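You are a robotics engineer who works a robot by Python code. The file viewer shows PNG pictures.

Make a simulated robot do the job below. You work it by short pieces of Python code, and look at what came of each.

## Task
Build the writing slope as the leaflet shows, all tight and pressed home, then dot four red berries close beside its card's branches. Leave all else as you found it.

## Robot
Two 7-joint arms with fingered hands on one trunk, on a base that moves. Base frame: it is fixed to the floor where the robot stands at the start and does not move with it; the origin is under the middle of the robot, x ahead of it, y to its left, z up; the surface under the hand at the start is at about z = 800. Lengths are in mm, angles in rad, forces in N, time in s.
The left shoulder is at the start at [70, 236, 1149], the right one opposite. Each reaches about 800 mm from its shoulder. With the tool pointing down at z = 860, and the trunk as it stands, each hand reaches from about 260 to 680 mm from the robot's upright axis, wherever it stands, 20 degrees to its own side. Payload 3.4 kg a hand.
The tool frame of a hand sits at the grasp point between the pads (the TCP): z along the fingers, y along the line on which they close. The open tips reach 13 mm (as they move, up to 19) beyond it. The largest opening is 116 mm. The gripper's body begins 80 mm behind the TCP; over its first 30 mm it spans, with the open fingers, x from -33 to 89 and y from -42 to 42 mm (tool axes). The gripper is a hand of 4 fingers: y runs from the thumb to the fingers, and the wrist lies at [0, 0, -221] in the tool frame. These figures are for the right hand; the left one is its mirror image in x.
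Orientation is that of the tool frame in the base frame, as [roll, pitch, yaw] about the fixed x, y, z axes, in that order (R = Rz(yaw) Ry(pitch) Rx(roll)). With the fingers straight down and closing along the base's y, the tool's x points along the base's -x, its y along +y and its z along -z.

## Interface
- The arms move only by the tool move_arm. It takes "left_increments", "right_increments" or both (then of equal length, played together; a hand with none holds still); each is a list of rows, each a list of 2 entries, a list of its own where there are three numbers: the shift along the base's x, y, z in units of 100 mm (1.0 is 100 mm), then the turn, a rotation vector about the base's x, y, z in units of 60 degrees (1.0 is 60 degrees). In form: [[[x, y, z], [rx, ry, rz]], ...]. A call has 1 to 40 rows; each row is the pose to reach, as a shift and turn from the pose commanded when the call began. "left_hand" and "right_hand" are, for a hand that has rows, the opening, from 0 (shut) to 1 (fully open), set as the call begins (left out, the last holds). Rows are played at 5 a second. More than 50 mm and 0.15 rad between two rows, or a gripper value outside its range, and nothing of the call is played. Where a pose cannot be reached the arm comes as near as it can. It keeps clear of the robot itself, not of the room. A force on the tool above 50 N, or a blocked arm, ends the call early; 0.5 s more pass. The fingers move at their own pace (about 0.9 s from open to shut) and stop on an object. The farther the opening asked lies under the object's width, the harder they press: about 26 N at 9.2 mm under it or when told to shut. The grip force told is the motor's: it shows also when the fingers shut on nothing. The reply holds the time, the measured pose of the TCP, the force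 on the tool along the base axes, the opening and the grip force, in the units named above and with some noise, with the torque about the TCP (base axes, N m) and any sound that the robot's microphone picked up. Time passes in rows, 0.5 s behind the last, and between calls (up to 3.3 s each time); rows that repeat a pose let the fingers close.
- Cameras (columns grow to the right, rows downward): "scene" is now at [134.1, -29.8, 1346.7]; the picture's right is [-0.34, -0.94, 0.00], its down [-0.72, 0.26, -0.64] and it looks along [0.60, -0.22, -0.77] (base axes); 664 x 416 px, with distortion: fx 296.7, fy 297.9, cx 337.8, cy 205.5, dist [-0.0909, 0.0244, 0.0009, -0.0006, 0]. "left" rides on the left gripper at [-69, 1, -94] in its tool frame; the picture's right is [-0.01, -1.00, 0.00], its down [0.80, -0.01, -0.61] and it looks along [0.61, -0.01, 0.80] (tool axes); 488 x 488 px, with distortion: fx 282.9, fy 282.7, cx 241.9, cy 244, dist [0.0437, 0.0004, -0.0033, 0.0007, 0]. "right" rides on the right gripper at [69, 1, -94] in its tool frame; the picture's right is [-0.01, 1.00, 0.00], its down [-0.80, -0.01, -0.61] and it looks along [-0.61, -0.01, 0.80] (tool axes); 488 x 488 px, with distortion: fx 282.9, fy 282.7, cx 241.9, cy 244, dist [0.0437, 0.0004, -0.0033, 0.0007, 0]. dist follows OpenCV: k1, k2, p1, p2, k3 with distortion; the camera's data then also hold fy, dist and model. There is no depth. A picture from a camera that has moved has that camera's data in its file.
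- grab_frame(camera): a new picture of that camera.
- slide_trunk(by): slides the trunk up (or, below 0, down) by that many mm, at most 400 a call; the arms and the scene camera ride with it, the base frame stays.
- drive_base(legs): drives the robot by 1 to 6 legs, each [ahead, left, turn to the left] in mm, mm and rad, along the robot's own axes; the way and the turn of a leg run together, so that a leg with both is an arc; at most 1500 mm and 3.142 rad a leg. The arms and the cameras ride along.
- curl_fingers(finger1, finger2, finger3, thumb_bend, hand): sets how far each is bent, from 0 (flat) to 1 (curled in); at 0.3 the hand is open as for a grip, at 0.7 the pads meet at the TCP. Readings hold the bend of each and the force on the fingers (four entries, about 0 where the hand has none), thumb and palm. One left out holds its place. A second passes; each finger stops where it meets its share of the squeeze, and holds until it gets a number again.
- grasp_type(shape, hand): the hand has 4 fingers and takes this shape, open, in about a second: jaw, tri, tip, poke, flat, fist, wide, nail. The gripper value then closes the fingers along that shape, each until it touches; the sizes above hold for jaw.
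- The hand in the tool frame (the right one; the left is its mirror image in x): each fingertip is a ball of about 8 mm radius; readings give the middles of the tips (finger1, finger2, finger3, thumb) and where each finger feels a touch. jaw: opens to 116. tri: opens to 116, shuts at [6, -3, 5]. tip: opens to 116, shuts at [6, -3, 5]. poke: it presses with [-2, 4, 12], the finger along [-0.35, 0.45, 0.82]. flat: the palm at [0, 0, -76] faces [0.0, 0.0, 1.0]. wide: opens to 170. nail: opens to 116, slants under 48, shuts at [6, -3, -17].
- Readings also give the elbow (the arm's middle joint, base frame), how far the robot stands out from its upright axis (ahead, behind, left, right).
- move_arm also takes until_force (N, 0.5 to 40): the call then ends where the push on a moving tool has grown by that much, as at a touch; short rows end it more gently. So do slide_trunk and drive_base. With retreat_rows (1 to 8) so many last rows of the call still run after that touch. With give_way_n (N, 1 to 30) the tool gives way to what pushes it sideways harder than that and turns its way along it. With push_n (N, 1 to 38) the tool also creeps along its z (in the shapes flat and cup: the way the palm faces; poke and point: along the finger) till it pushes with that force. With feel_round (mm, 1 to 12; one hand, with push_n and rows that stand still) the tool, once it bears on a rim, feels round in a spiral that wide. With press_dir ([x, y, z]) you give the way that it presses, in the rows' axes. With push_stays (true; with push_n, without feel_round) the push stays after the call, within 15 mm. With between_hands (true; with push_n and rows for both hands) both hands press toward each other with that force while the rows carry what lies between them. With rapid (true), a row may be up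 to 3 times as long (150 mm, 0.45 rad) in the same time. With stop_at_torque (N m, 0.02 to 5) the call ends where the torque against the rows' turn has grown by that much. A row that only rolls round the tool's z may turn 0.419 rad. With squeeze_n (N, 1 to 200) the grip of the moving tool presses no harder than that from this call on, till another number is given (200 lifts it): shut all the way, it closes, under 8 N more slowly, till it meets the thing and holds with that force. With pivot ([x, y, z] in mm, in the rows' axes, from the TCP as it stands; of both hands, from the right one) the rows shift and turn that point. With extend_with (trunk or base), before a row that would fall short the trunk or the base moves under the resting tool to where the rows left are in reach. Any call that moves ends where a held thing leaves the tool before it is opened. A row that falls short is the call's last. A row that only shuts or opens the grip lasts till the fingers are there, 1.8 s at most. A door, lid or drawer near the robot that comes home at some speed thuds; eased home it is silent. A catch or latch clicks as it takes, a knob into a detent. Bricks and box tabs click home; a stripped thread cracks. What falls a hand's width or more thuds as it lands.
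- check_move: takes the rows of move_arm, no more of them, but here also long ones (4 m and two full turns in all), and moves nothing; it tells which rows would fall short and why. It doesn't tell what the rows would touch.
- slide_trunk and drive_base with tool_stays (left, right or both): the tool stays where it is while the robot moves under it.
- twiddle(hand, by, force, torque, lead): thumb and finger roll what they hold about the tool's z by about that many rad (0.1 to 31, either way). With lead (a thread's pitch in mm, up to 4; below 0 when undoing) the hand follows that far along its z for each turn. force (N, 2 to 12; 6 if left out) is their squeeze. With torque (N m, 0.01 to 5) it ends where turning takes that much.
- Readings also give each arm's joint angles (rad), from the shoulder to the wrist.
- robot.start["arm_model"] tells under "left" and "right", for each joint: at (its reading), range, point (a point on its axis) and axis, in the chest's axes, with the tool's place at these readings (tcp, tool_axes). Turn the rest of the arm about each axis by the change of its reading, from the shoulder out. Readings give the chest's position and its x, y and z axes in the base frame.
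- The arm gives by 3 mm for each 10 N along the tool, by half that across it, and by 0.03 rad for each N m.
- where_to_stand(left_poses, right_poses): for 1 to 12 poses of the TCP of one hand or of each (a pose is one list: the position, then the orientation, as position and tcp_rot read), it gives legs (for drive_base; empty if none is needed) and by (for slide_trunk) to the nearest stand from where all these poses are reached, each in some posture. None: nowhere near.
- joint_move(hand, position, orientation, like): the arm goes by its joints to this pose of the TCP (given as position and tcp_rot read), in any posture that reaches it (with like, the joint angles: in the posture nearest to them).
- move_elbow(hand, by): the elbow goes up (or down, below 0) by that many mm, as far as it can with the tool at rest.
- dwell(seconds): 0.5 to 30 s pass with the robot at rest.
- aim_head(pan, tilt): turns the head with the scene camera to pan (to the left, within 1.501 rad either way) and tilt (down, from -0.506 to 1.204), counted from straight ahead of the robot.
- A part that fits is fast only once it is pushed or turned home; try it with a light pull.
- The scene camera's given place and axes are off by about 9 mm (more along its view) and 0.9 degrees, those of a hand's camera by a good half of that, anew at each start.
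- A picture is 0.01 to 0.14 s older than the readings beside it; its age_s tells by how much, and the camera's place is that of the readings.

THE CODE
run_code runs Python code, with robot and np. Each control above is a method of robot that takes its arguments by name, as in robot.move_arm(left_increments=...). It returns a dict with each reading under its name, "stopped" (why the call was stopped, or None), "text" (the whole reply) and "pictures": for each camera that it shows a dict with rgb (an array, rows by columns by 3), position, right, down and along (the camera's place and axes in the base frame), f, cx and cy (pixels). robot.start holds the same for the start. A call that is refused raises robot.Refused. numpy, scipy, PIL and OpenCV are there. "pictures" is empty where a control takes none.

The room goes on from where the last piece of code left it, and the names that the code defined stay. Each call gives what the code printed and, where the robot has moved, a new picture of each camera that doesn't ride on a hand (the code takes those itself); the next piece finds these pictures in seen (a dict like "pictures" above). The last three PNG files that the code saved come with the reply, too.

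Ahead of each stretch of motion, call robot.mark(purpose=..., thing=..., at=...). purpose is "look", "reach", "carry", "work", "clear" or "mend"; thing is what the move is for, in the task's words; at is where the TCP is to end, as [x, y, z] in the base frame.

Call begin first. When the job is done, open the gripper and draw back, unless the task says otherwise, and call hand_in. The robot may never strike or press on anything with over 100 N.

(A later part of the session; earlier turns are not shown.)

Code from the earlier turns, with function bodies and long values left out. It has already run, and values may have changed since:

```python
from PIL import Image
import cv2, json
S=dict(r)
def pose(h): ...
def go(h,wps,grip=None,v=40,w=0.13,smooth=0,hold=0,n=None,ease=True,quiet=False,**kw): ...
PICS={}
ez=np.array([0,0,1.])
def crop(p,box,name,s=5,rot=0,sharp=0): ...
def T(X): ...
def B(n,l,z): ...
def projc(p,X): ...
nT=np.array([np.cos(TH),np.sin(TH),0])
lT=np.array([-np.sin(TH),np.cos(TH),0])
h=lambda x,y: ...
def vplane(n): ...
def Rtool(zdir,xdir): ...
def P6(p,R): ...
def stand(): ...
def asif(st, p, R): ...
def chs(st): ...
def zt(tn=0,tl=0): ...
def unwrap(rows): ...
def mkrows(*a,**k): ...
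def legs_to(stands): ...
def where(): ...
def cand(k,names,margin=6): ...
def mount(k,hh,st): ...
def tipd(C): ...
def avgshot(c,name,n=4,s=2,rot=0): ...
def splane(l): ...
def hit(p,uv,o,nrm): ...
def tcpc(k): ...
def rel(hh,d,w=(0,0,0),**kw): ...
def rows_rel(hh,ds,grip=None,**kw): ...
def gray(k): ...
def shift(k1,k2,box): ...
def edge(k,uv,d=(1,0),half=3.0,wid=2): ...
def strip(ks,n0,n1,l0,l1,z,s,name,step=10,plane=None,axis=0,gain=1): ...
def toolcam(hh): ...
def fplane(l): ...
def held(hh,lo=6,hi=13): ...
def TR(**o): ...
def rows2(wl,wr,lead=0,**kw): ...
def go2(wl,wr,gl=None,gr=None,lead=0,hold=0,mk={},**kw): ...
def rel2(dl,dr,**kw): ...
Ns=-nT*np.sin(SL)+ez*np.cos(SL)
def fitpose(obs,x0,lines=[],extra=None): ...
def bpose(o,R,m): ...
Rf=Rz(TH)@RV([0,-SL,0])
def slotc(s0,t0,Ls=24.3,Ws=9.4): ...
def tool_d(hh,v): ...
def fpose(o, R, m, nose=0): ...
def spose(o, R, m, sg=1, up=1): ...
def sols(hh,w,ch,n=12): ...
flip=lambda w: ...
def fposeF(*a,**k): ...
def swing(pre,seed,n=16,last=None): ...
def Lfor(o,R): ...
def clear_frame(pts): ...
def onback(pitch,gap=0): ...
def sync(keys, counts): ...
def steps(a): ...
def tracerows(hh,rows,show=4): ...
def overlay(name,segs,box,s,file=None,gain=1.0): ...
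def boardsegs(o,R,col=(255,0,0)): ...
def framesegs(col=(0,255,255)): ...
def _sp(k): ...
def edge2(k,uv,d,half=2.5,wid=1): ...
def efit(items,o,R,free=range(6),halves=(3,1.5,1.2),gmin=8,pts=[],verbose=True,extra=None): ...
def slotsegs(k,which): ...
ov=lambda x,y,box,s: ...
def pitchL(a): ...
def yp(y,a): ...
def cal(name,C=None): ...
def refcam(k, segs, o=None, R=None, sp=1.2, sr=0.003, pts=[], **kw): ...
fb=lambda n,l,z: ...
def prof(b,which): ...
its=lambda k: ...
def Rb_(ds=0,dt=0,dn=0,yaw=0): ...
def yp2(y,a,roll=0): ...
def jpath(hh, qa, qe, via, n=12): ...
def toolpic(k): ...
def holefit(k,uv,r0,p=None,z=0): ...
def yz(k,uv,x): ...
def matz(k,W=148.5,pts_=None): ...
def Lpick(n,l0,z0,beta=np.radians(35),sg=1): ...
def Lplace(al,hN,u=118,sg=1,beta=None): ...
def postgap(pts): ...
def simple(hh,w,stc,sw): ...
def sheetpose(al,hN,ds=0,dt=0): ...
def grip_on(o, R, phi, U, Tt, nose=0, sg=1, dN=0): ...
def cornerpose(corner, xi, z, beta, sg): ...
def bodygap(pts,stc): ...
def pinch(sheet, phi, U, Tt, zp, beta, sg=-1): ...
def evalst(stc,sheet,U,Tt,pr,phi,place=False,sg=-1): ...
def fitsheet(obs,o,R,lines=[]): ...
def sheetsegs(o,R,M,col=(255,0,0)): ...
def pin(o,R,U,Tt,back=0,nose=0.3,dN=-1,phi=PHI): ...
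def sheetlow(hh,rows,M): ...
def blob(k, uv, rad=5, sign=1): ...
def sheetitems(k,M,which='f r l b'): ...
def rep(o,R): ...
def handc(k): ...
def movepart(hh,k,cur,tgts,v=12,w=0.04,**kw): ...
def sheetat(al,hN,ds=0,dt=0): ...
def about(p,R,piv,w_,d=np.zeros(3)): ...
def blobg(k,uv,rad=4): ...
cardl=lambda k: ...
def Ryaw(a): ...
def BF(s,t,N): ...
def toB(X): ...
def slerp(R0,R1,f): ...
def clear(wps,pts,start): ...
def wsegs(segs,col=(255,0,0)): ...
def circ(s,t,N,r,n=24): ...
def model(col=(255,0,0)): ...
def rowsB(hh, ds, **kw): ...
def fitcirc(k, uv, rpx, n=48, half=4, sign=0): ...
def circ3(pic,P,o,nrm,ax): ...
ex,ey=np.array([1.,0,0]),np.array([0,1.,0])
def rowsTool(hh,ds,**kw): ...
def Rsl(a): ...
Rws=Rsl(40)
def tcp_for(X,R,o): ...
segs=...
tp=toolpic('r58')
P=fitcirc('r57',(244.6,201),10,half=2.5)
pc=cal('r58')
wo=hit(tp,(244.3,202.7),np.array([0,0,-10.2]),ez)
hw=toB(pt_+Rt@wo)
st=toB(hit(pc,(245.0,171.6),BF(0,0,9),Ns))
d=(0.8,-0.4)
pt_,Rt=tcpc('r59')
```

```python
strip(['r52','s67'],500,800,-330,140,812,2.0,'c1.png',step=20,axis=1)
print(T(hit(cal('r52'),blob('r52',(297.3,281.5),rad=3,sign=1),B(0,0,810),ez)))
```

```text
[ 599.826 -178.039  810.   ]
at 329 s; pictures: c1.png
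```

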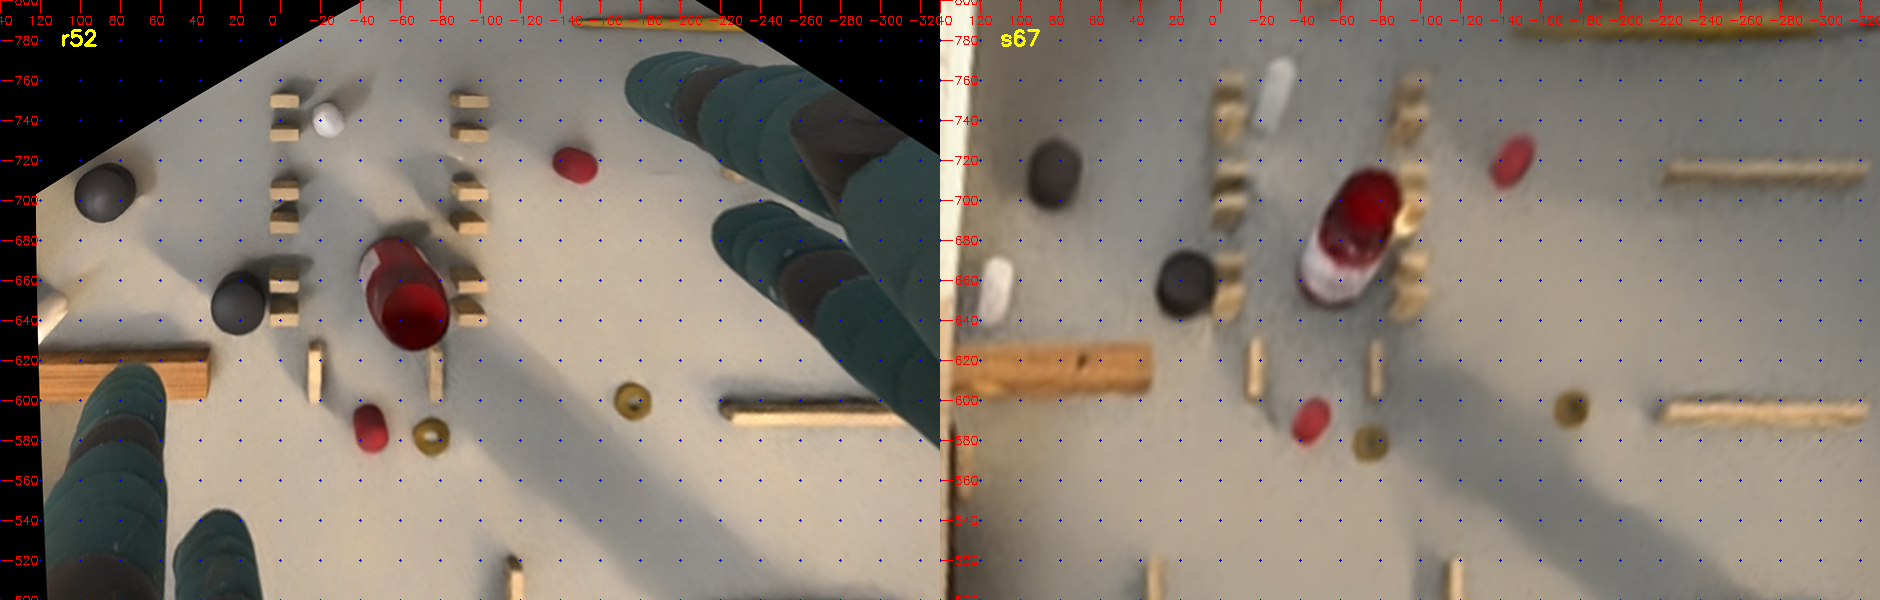

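```python
robot.mark(purpose="clear",thing="washer",at=[float(v) for v in pose('right')[0]+Ns*25])
r=rowsB('right',[(0,0,-0.5),(0,0,-0.5),(0,0,3),(0,0,14),(0,0,30)],grip=0.25)
k=avgshot('right','r61',n=2)
W1=B(598.5,-178,810); Rw1=Ryaw(15)
pw=W1-19*Rw1[:,0]; pw[2]=818
robot.mark(purpose="reach",thing="washer",at=[float(pw[0]),float(pw[1]),800.0])
p0,R0=pose('right')
wps=[(B(440,120,930),slerp(R0,Rw1,0.3)),(B(560,-150,880),slerp(R0,Rw1,0.95)),(pw+np.array([0,0,18]),Rw1),(pw,Rw1)]
r=go('right',wps,v=45,w=0.13,smooth=1,hold=1)
k=avgshot('right','r62',n=3)
```

```text
right p [330.1, 303.3, 904.6] rot [2.971, -0.198, 0.942] F [-0.7, -0.2, 0.2] M [-0.02, 0.01, 0.01] open 29.2 grip 0.0 
   ff [0.0, 0.0, 0.0, 0.0, 0.1, 0.0] q [1.456, 0.229, -1.599, 2.169, -1.915, 1.735, -0.119] elb [476.2, 63.1, 1116.9]
  > right joints allow a turn about the tool's z of: [3.142, -2.967]
   T [389.7 221.6 904.6] F(T) [-0.7 -0.   0.2] M(T) [-0.02  0.01  0.01]
right p [607.3, -50.4, 818.0] rot [3.138, 0.001, 0.492] F [0.5, 0.1, 0.5] M [0.01, 0.02, 0.0] open 29.2 grip 0.1 
   ff [0.0, 0.1, 0.0, 0.1, 0.1, 0.0] q [1.197, 1.452, -1.506, 1.806, -1.693, 1.283, -1.239] elb [390.2, -243.9, 1128.6]
  > right joints allow a turn about the tool's z of: [4.189, -1.745]
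at 335 s; pictures: scene, r61.png, r62.png
```

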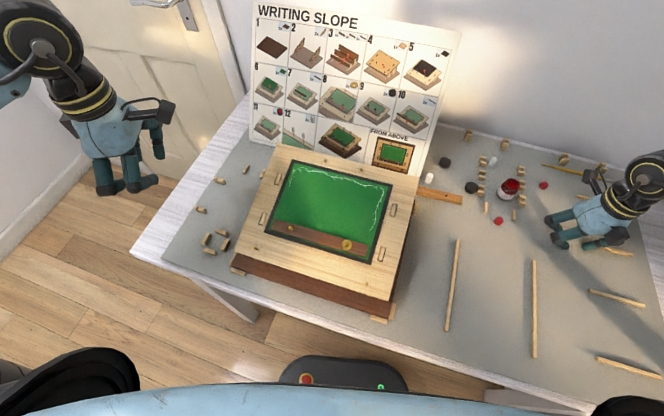

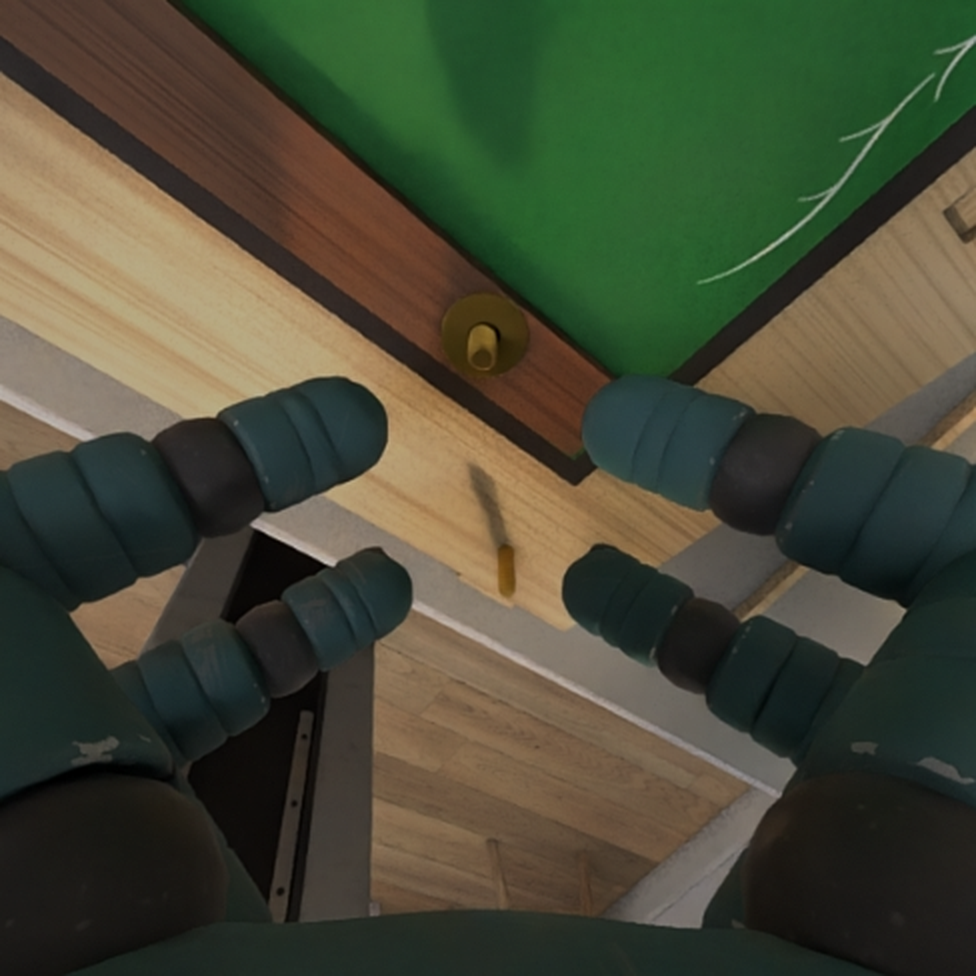

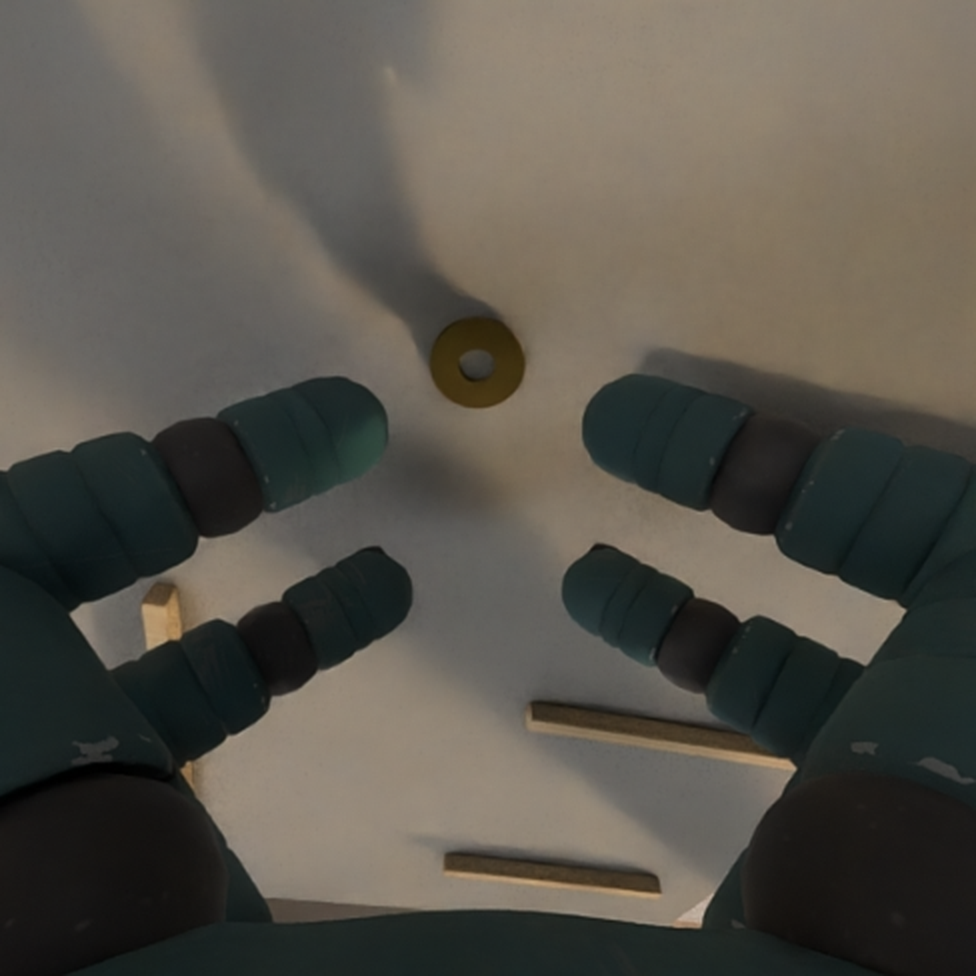

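```python
P=fitcirc('r62',(238.3,180.8),23)
c,_=circ3(toolpic('r62'),P,np.array([0,0,7.6]),ez,(ex,ey)); print(c)
dx,dy=c[0]-18.8,c[1]-0.0
r=rowsTool('right',[(dx,dy,7),(dx,dy,13),(dx,dy,16),(dx,dy,16.5),(dx,dy,16.5),(dx,dy,16.5)],push_n=3)
fz=S['right_mean force'][2]
if fz>1.5:
    r=rows_rel('right',[(0,0,0)]*8,grip=0.0,push_n=3,squeeze_n=5)
    print(S['right_fingertips'])
    if S['right_finger forces'][0]>2 and S['right_finger forces'][4]>2:
        robot.mark(purpose="carry",thing="washer",at=[float(v) for v in tcp_for(BF(-44,50,11),Rws,wo)])
        r=rows_rel('right',[(0,0,5),(0,0,13),(0,0,21),(0,0,32)])
k=avgshot('right','r63',n=2)
```

```text
[16.85  -1.323  9.212]
right p [603.9, -49.5, 800.5] rot [3.138, -0.001, 0.492] F [1.3, -1.3, 5.5] M [0.02, -0.02, -0.01] open 29.2 grip 0.1 
   ff [1.9, 0.9, 0.5, 0.1, 2.0, 0.0] q [1.164, 1.438, -1.52, 1.792, -1.709, 1.237, -1.232] elb [389.8, -242.3, 1123.8]
  > left_mean force: [-0.2, -0.05, 0.16]
  > right_mean force: [0.85, -0.88, 5.51]
  > right_touch: [[17.6, 20.9, -7.5], [-19.3, 20.7, -7.9], [-19.9, -20.7, -7.3], [17.8, -21.2, -8.3]]
  > right joints allow a turn about the tool's z of: [4.189, -1.745]
   T [ 577.5 -183.6  800.5] F(T) [ 1.  -1.6  5.5] M(T) [ 0.02 -0.02 -0.01]
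right p [603.6, -49.6, 800.3] rot [3.138, -0.001, 0.492] F [-0.5, -0.6, 2.3] M [0.02, -0.01, 0.03] open 4.2 grip 4.7 
   ff [6.6, 0.0, 0.1, 0.0, 5.7, 0.1] q [1.164, 1.44, -1.52, 1.794, -1.71, 1.237, -1.232] elb [386.6, -240.9, 1123.1]
  > left_mean force: [0.05, -0.14, 0.08]
  > right_mean force: [0.05, 0.16, 2.77]
  > right_touch: [[21.6, 9.1, -9.3], -, -, [16.7, -8.6, -9.1]]
  > right joints allow a turn about the tool's z of: [4.189, -1.745]
   T [ 577.1 -183.6  800.3] F(T) [-0.6 -0.5  2.3] M(T) [ 0.02 -0.01  0.03]
[[18.9, 12.3, -16.9], [-18.7, 6.7, -19.2], [-19.2, -7.3, -18.1], [19.5, -11.0, -17.2]]
right p [603.6, -51.5, 831.2] rot [3.138, -0.001, 0.492] F [-0.5, 0.4, -0.2] M [-0.03, -0.01, 0.02] open 3.0 grip 4.9 
   ff [4.3, 0.0, 0.0, 0.0, 4.3, 0.0] q [1.203, 1.478, -1.473, 1.838, -1.682, 1.319, -1.236] elb [384.4, -240.4, 1133.6]
  > right_touch: [[20.3, 9.6, -7.5], -, -, [20.0, -8.3, -9.1]]
  > right joints allow a turn about the tool's z of: [4.189, -1.745]
   T [ 576.7 -185.4  831.2] F(T) [-0.4  0.5 -0.2] M(T) [-0.03 -0.    0.02]
at 340 s; pictures: scene, r63.png
```

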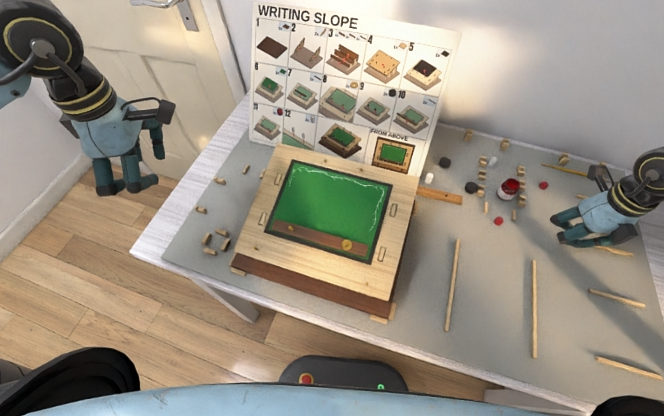

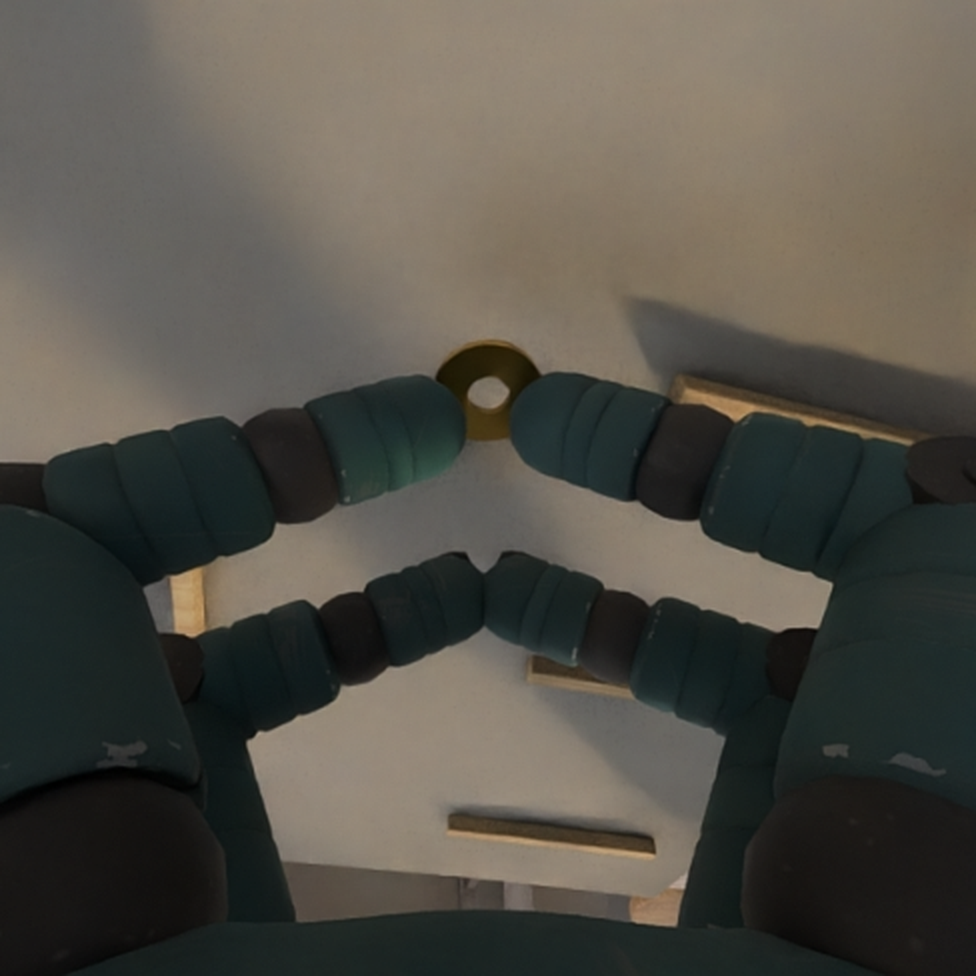

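```python
wo=np.array([20.0,0.9,-9.5])
pt=tcp_for(BF(-44,50,37),Rws,wo)
p0,R0=pose('right')
wps=[(B(550,-130,890),slerp(R0,Rws,0.1)),(B(450,130,935),slerp(R0,Rws,0.65)),(tcp_for(BF(-44,10,46),Rws,wo),Rws),(pt,Rws)]
r=go('right',wps,v=42,w=0.12,smooth=1,hold=1)
k=avgshot('right','r64',n=4)
print(toB(pose('right')[0]+pose('right')[1]@wo))
```

```text
right p [306.7, 398.8, 900.1] rot [2.971, -0.199, 0.94] F [1.0, 0.7, 0.4] M [0.04, -0.03, 0.01] open 3.9 grip 4.9 
   ff [5.3, 0.0, 0.0, 0.1, 5.3, 0.1] q [1.484, -0.099, -1.613, 1.756, -1.892, 1.682, -0.19] elb [433.7, 138.3, 1122.8]
  > right_touch: [[20.5, 8.2, -10.2], -, -, [20.3, -9.4, -8.4]]
  > right joints allow a turn about the tool's z of: [3.316, -2.793]
[-42.419  48.889  37.642]
at 345 s; pictures: scene, r64.png
```

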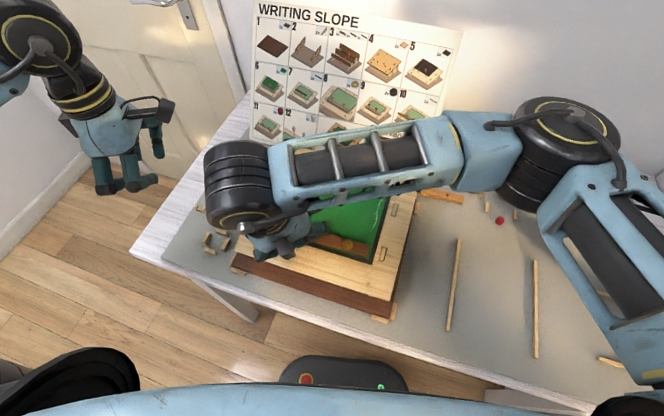

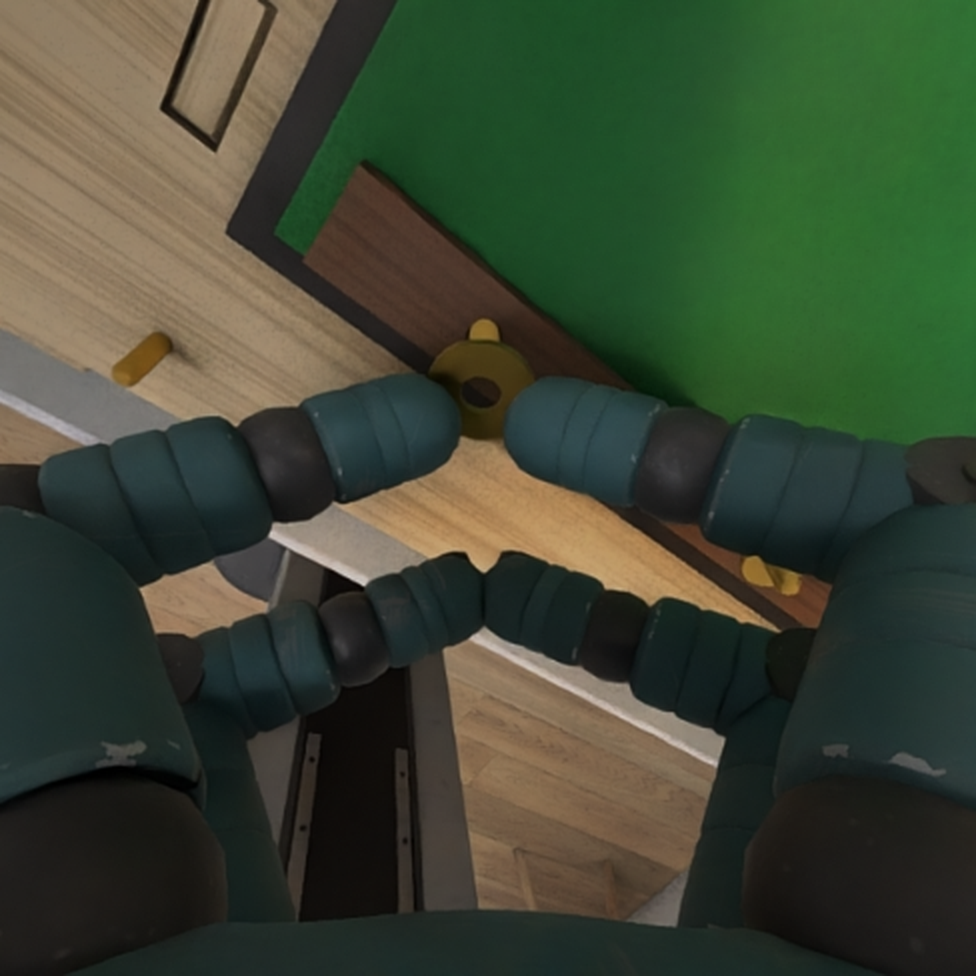

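```python
segs2=[((-62.5,62,2),(-62.5,94,2)),((-110.5,90,0),(-110.5,125,0)),((-110.5,10,0),(-110.5,40,0)),((-58,97.7,2),(-15,97.7,2)),((-53,90,3),(-10,90,3)),((-62.5,-45,2),(-62.5,-5,2))]
refcam('r64',segs2)
overlay('r64',[((0,255,255),circ(-44,50,18,3)),((255,255,0),circ(-44,50,9,3))],(205,145,285,230),11,'c2.png',gain=1.8)
overlay('r64',model(),(0,0,488,340),2.6,'c1.png')
```

```text
n 45 rms 0.21 per seg [0.0, -0.1, 0.0, None, None, 0.0]
r64 cam moved [ 0.6 -0.   1. ] [0.001 0.    0.003]
at 345 s; pictures: c2.png, c1.png
```

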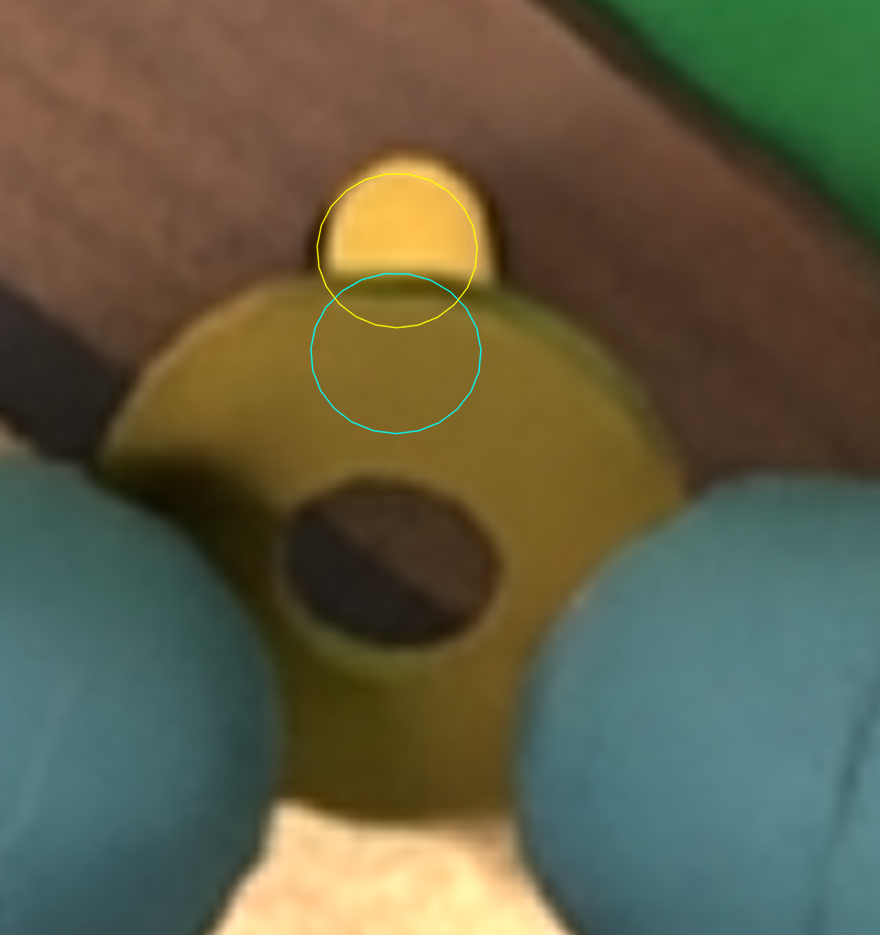

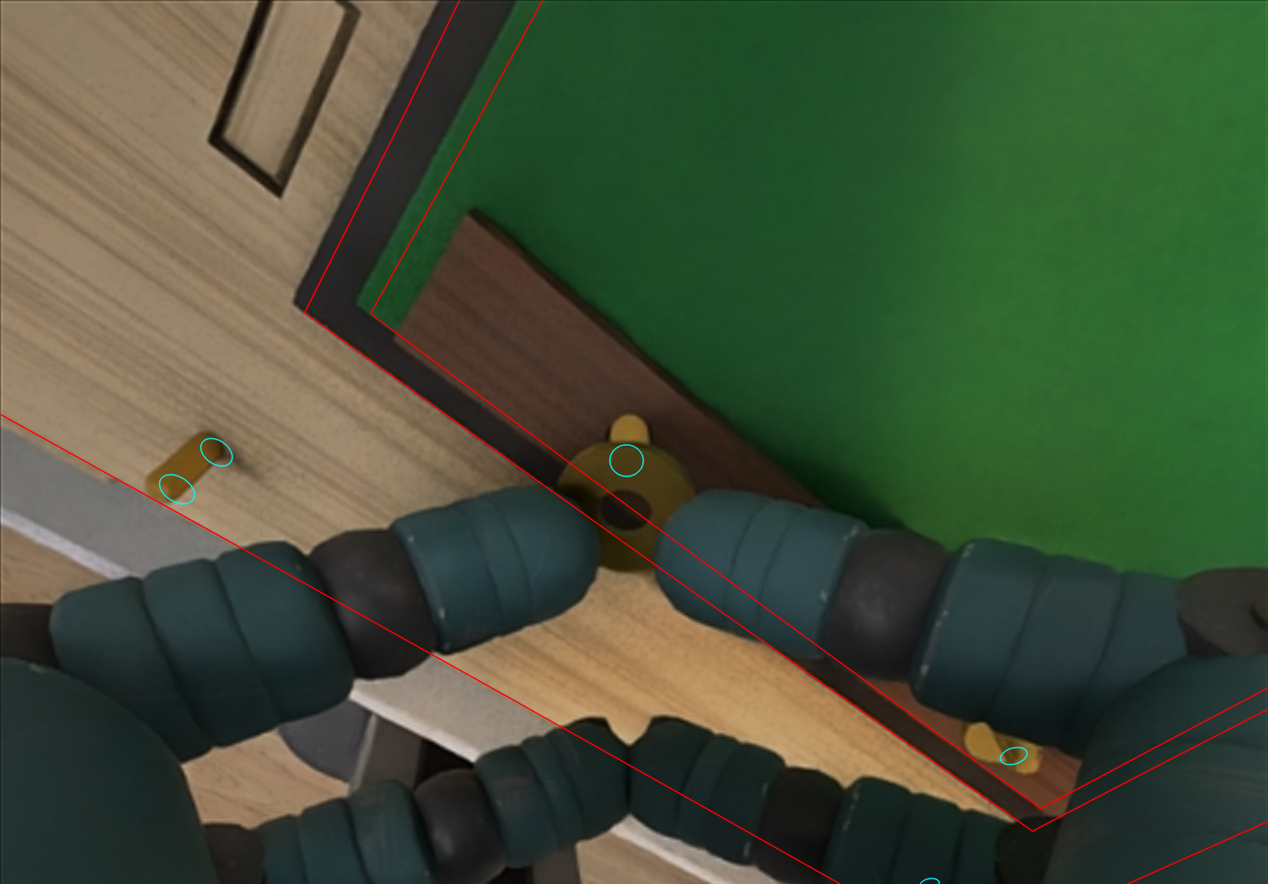

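```python
tp=toolpic('r64'); pc=cal('r64'); pt_,Rt=tcpc('r64')
wo=hit(tp,(239.95,196.6),np.array([0,0,-10.2]),ez)
hw=toB(pt_+Rt@wo); st=toB(hit(pc,(241.5,165.3),BF(0,0,9),Ns)); print(wo,hw,st,st-hw,(Rf.T@Rt[:,2]))
d=(st-hw)[:2]; dn=hw[2]-22.0
r=rowsB('right',[(d[0],d[1],-dn*0.45),(d[0],d[1],-dn*0.85),(d[0],d[1],-dn),(d[0],d[1],-dn)])
k=avgshot('right','r65',n=4)
overlay('r65',[],(205,155,285,240),11,'c2.png',gain=1.8)
```

```text
[ 20.17   -0.547 -10.2  ] [-42.691  51.88   38.534] [-43.076  50.28    9.   ] [ -0.385  -1.6   -29.534] [-0.004 -0.002 -1.   ]
right p [310.6, 400.5, 884.2] rot [2.971, -0.198, 0.94] F [0.6, 0.1, 0.5] M [0.02, 0.0, -0.02] open 3.9 grip 5.0 
   ff [4.6, 0.0, 0.0, 0.0, 4.6, 0.1] q [1.463, -0.094, -1.648, 1.745, -1.918, 1.649, -0.197] elb [436.9, 138.4, 1113.5]
  > right_touch: [[20.2, 7.4, -9.2], -, -, [20.4, -8.5, -7.7]]
  > right joints allow a turn about the tool's z of: [3.316, -2.793]
   T [392.4 320.7 884.2] F(T) [ 0.6 -0.   0.5] M(T) [ 0.02 -0.   -0.02]
at 346 s; pictures: scene, r65.png, c2.png
```

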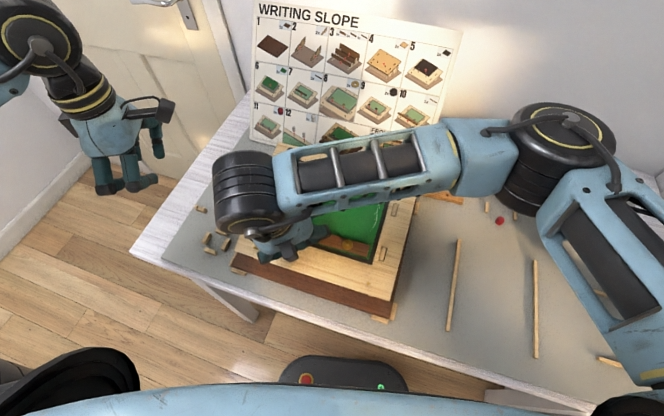

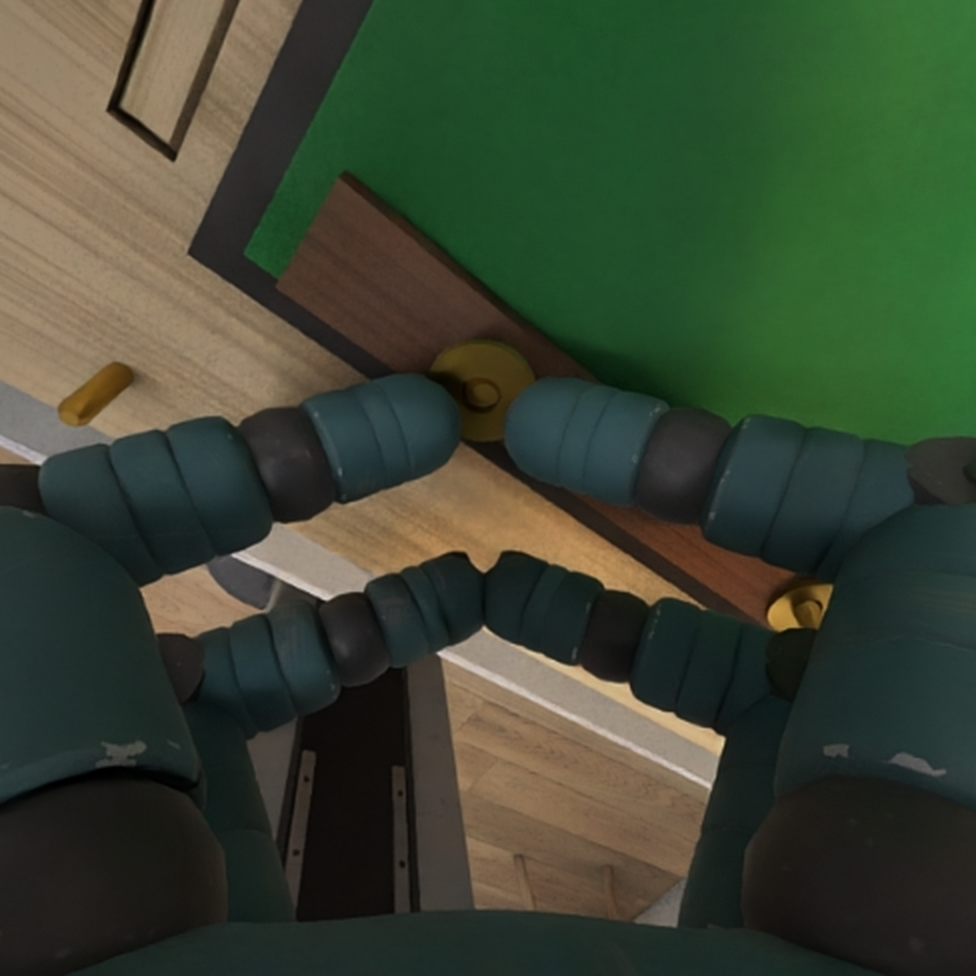

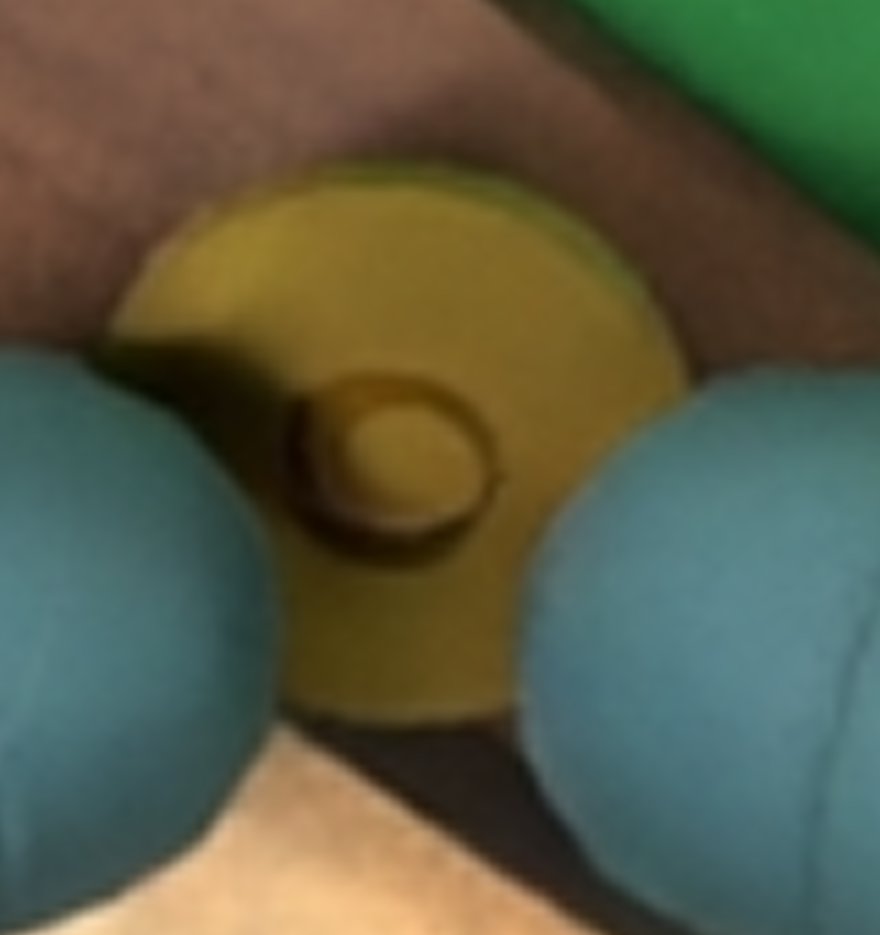

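```python
r=rowsTool('right',[(0,0.6,1),(0,0.6,3),(0,0.6,6),(0,0.6,9),(0,0.6,11),(0,0.6,13)],until_force=2.5)
k=avgshot('right','r66',n=2)
print(toB(pose('right')[0]+pose('right')[1]@wo))
overlay('r66',[],(205,155,285,240),11,'c2.png',gain=1.8)
```

```text
STOPPED: stopped in row 6 (right hand): the force on the tool changed by as much as was asked; the commanded pose now lies on the row's line, as far along as the tool got
right p [313.3, 401.4, 875.3] rot [2.971, -0.199, 0.94] F [-0.1, 0.2, -0.3] M [0.0, 0.02, -0.02] open 4.1 grip 5.4 
   ff [4.5, 0.0, 0.1, 0.0, 4.7, 0.0] q [1.452, -0.093, -1.665, 1.733, -1.932, 1.63, -0.202] elb [434.8, 136.9, 1114.0]
  > right_touch: [[19.4, 8.2, -8.4], -, -, [19.5, -7.8, -9.2]]
  > right joints allow a turn about the tool's z of: [3.491, -2.793]
  > stopped in row 6 (right hand): the force on the tool changed by as much as was asked; the commanded pose now lies on the row's line, as far along as the tool got
   T [395.3 321.  875.3] F(T) [-0.1  0.2 -0.3] M(T) [ 0.    0.02 -0.02]
[-42.86   51.163  12.571]
at 348 s; pictures: scene, r66.png, c2.png
```

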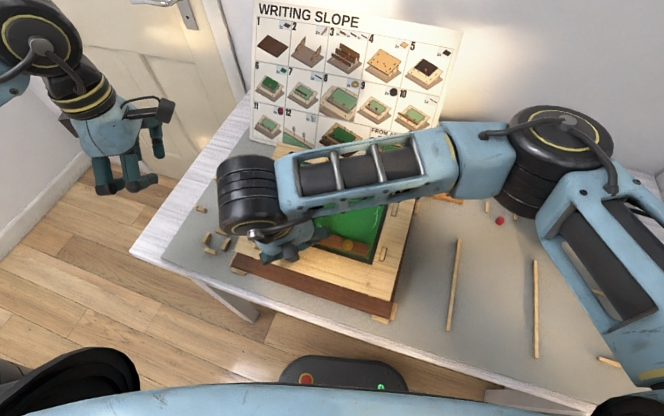

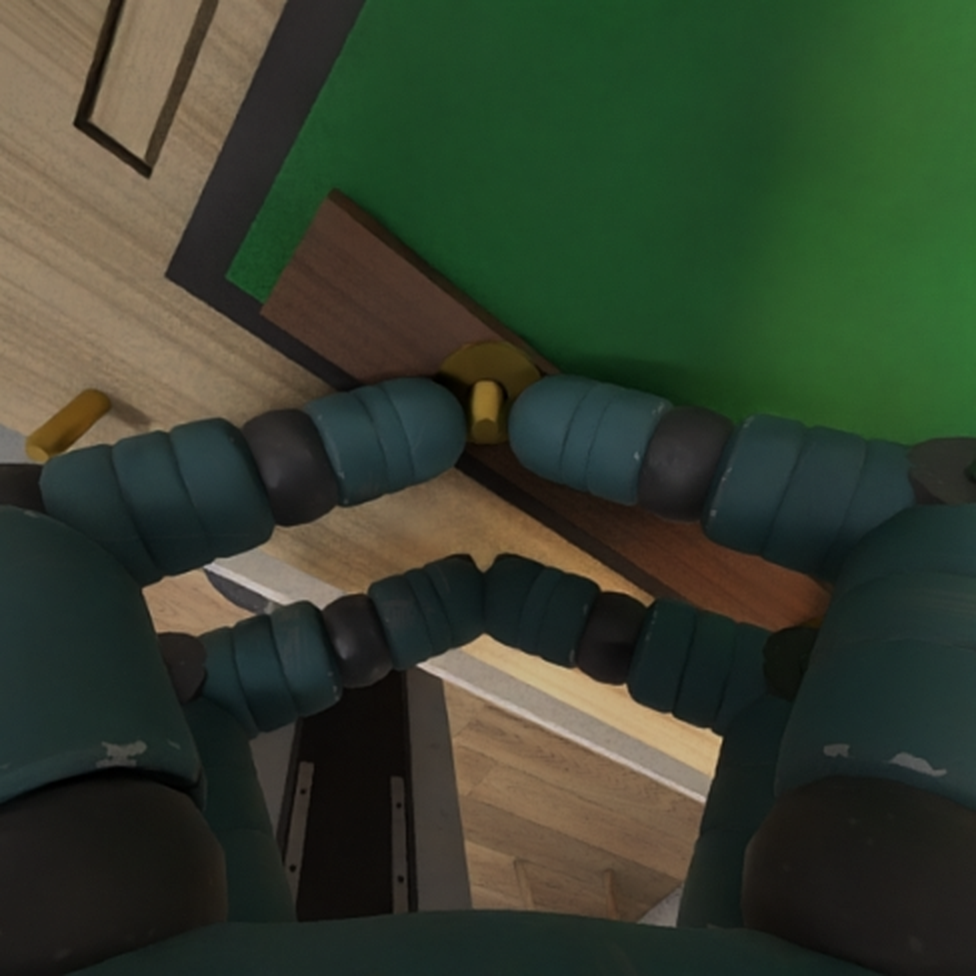

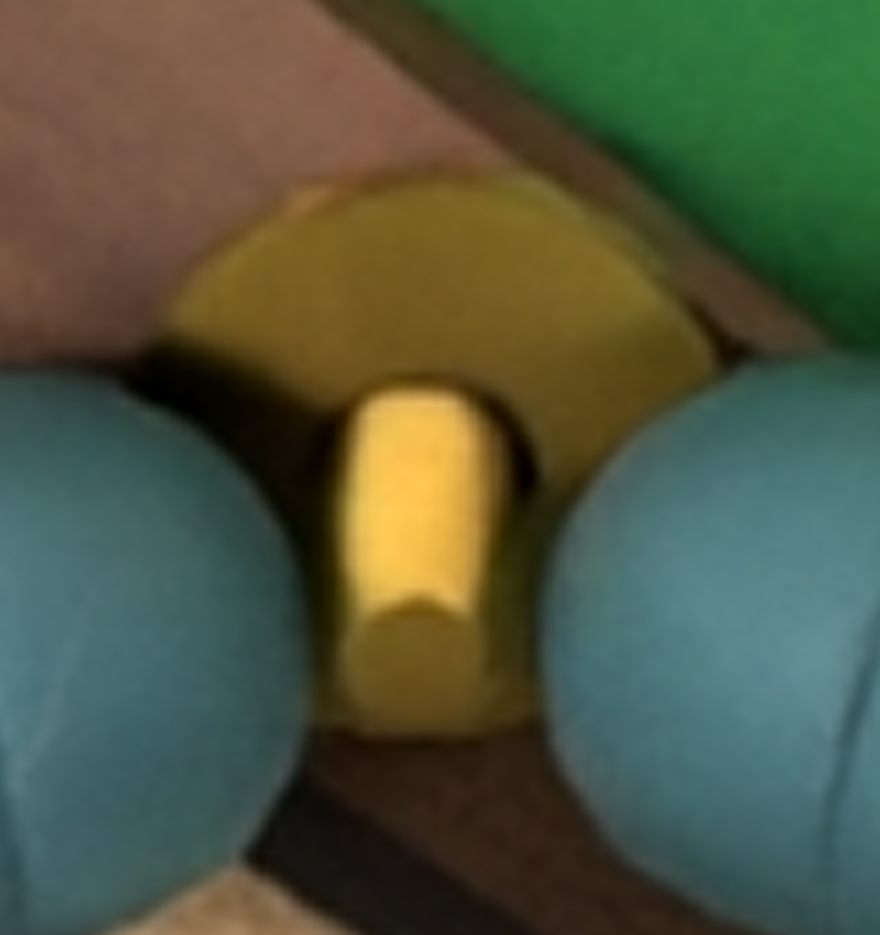

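```python
def leafpt(l,z): return B(632+0.53*(z-809),l,z)
res=[]
for kk in PICS:
    try: pc=cal(kk)
    except Exception as e: continue
    for name,(l,z) in {'9':(262,920),'11':(513,845),'12':(430,845),'above':(178,845)}.items():
        X=leafpt(l,z)
        d=X-pc['position']
        if d@pc['along']<30: continue
        uv=np.array(projc(pc,X)).ravel()
        Hh,Ww=pc['rgb'].shape[:2] if 'rgb' in pc else (488,488)
        if 10<uv[0]<Ww-10 and 10<uv[1]<Hh-10 and (d@pc['along'])/np.linalg.norm(d)>0.6:
            a=np.array(projc(pc,leafpt(l+10,z))).ravel()-uv; b=np.array(projc(pc,leafpt(l,z+9))).ravel()-uv
            res.append((name,round(float(np.sqrt(abs(a[0]*b[1]-a[1]*b[0])))/10,2),kk))
for name in ('9','11','12','above'):
    print(name,sorted([r_[1:] for r_ in res if r_[0]==name],reverse=True)[:8])
```

```text
9 [(1.2, 'l3'), (1.2, 'l2'), (0.81, 'r19'), (0.73, 'r34'), (0.73, 'r33'), (0.72, 'r21'), (0.72, 'l40'), (0.7, 'r35')]
11 [(1.16, 'l3'), (1.16, 'l2'), (1.08, 'r18'), (0.86, 'l65'), (0.86, 'l64'), (0.83, 'l63'), (0.83, 'l62'), (0.82, 'r17')]
12 [(1.13, 'l3'), (1.13, 'l2'), (1.06, 'r17'), (1.06, 'l63'), (1.06, 'l62'), (1.03, 'l66'), (0.96, 'l9'), (0.96, 'l8')]
above [(1.34, 'l1'), (1.26, 'l26'), (1.2, 'r35'), (1.19, 'l3'), (1.19, 'l2'), (1.18, 'r37'), (1.18, 'r36'), (1.14, 'r33')]
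at 348 s; pictures: none, as the robot has not moved
```

```python
def rect(kk,l0,l1,z0,z1,s):
    pc=cal(kk); Wd=int((l0-l1)*s); Hd=int((z1-z0)*1.13*s)
    ls=l0-(np.arange(Wd)+.5)/s; zs=z1-(np.arange(Hd)+.5)/s/1.13
    L_,Z_=np.meshgrid(ls,zs)
    X=(632+0.53*(Z_-809))[...,None]*nT+L_[...,None]*lT+Z_[...,None]*ez
    uv=np.array(projc(pc,X.reshape(-1,3)))
    if uv.shape[0]==2: uv=uv.T
    uv=uv.reshape(Hd,Wd,2).astype('float32')
    return cv2.remap(pc['rgb'].astype('float32'),uv[...,0],uv[...,1],cv2.INTER_CUBIC)
im=rect('l3',570,120,800,975,4)
im=np.clip(im+1.0*(im-cv2.GaussianBlur(im,(0,0),3)),0,255)
Image.fromarray(im.astype('uint8')).save('c1.png')
```

```text
at 348 s; pictures: c1.png
```

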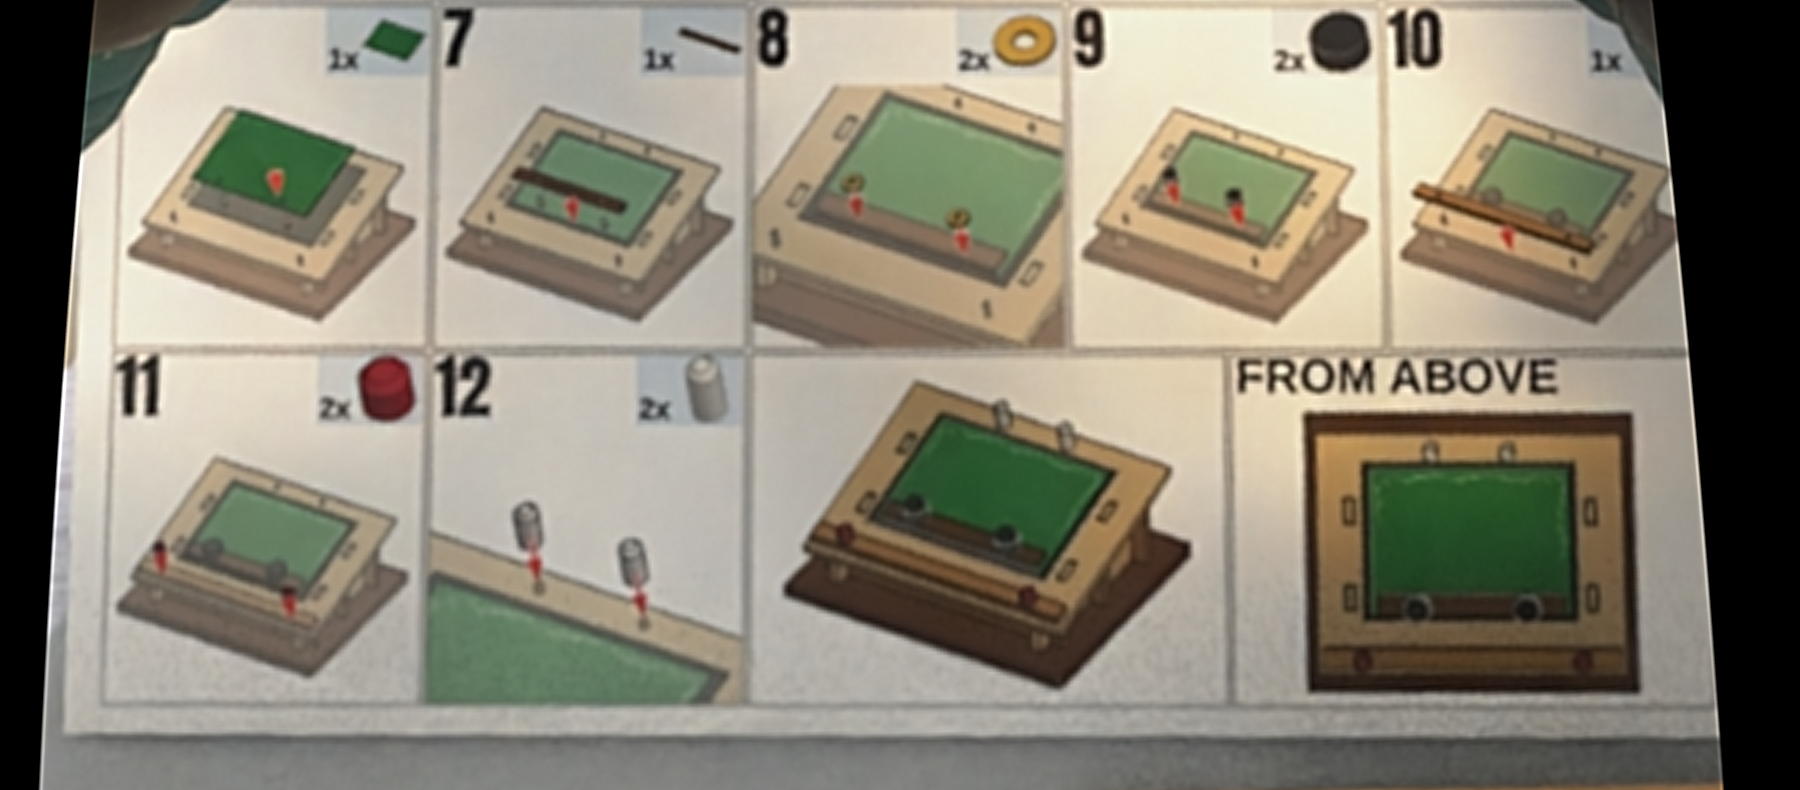

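```python
tp=toolpic('l58')
print('jaw 42',[hit(tp,uv,np.array([-19.,0,0]),ex).round(1) for uv in [(316,199),(343,220),(385,250),(440,285)]])
tp=toolpic('r56')
print('nail shut',[hit(tp,uv,np.array([19.,0,0]),ex).round(1) for uv in [(285,213),(343,232),(410,245),(480,238)]])
tp=toolpic('l60')
print('nail 15',[hit(tp,uv,np.array([-19.,0,0]),ex).round(1) for uv in [(283,236),(340,257),(410,280),(480,280)]])
# leaflet right edge from scene pictures
crop(cal('s67'),(400,20,500,210),'c1.png',s=6)
crop(cal('r52'),(0,0,200,210),'c2.png',s=5)
```

```text
jaw 42 [array([-19. , -29.2,   3.8]), array([-19. , -35.3, -10.3]), array([-19., -43., -26.]), array([-19. , -51.1, -39.7])]
nail shut [array([ 19. ,  13. , -18.6]), array([ 19. ,  27.5, -28.8]), array([ 19. ,  42.4, -34.8]), array([ 19. ,  60.8, -32.2])]
nail 15 [array([-19. , -14.2, -19.7]), array([-19. , -29.2, -29.4]), array([-19. , -44.5, -38.1]), array([-19. , -61.9, -37.7])]
at 348 s; pictures: c1.png, c2.png
```

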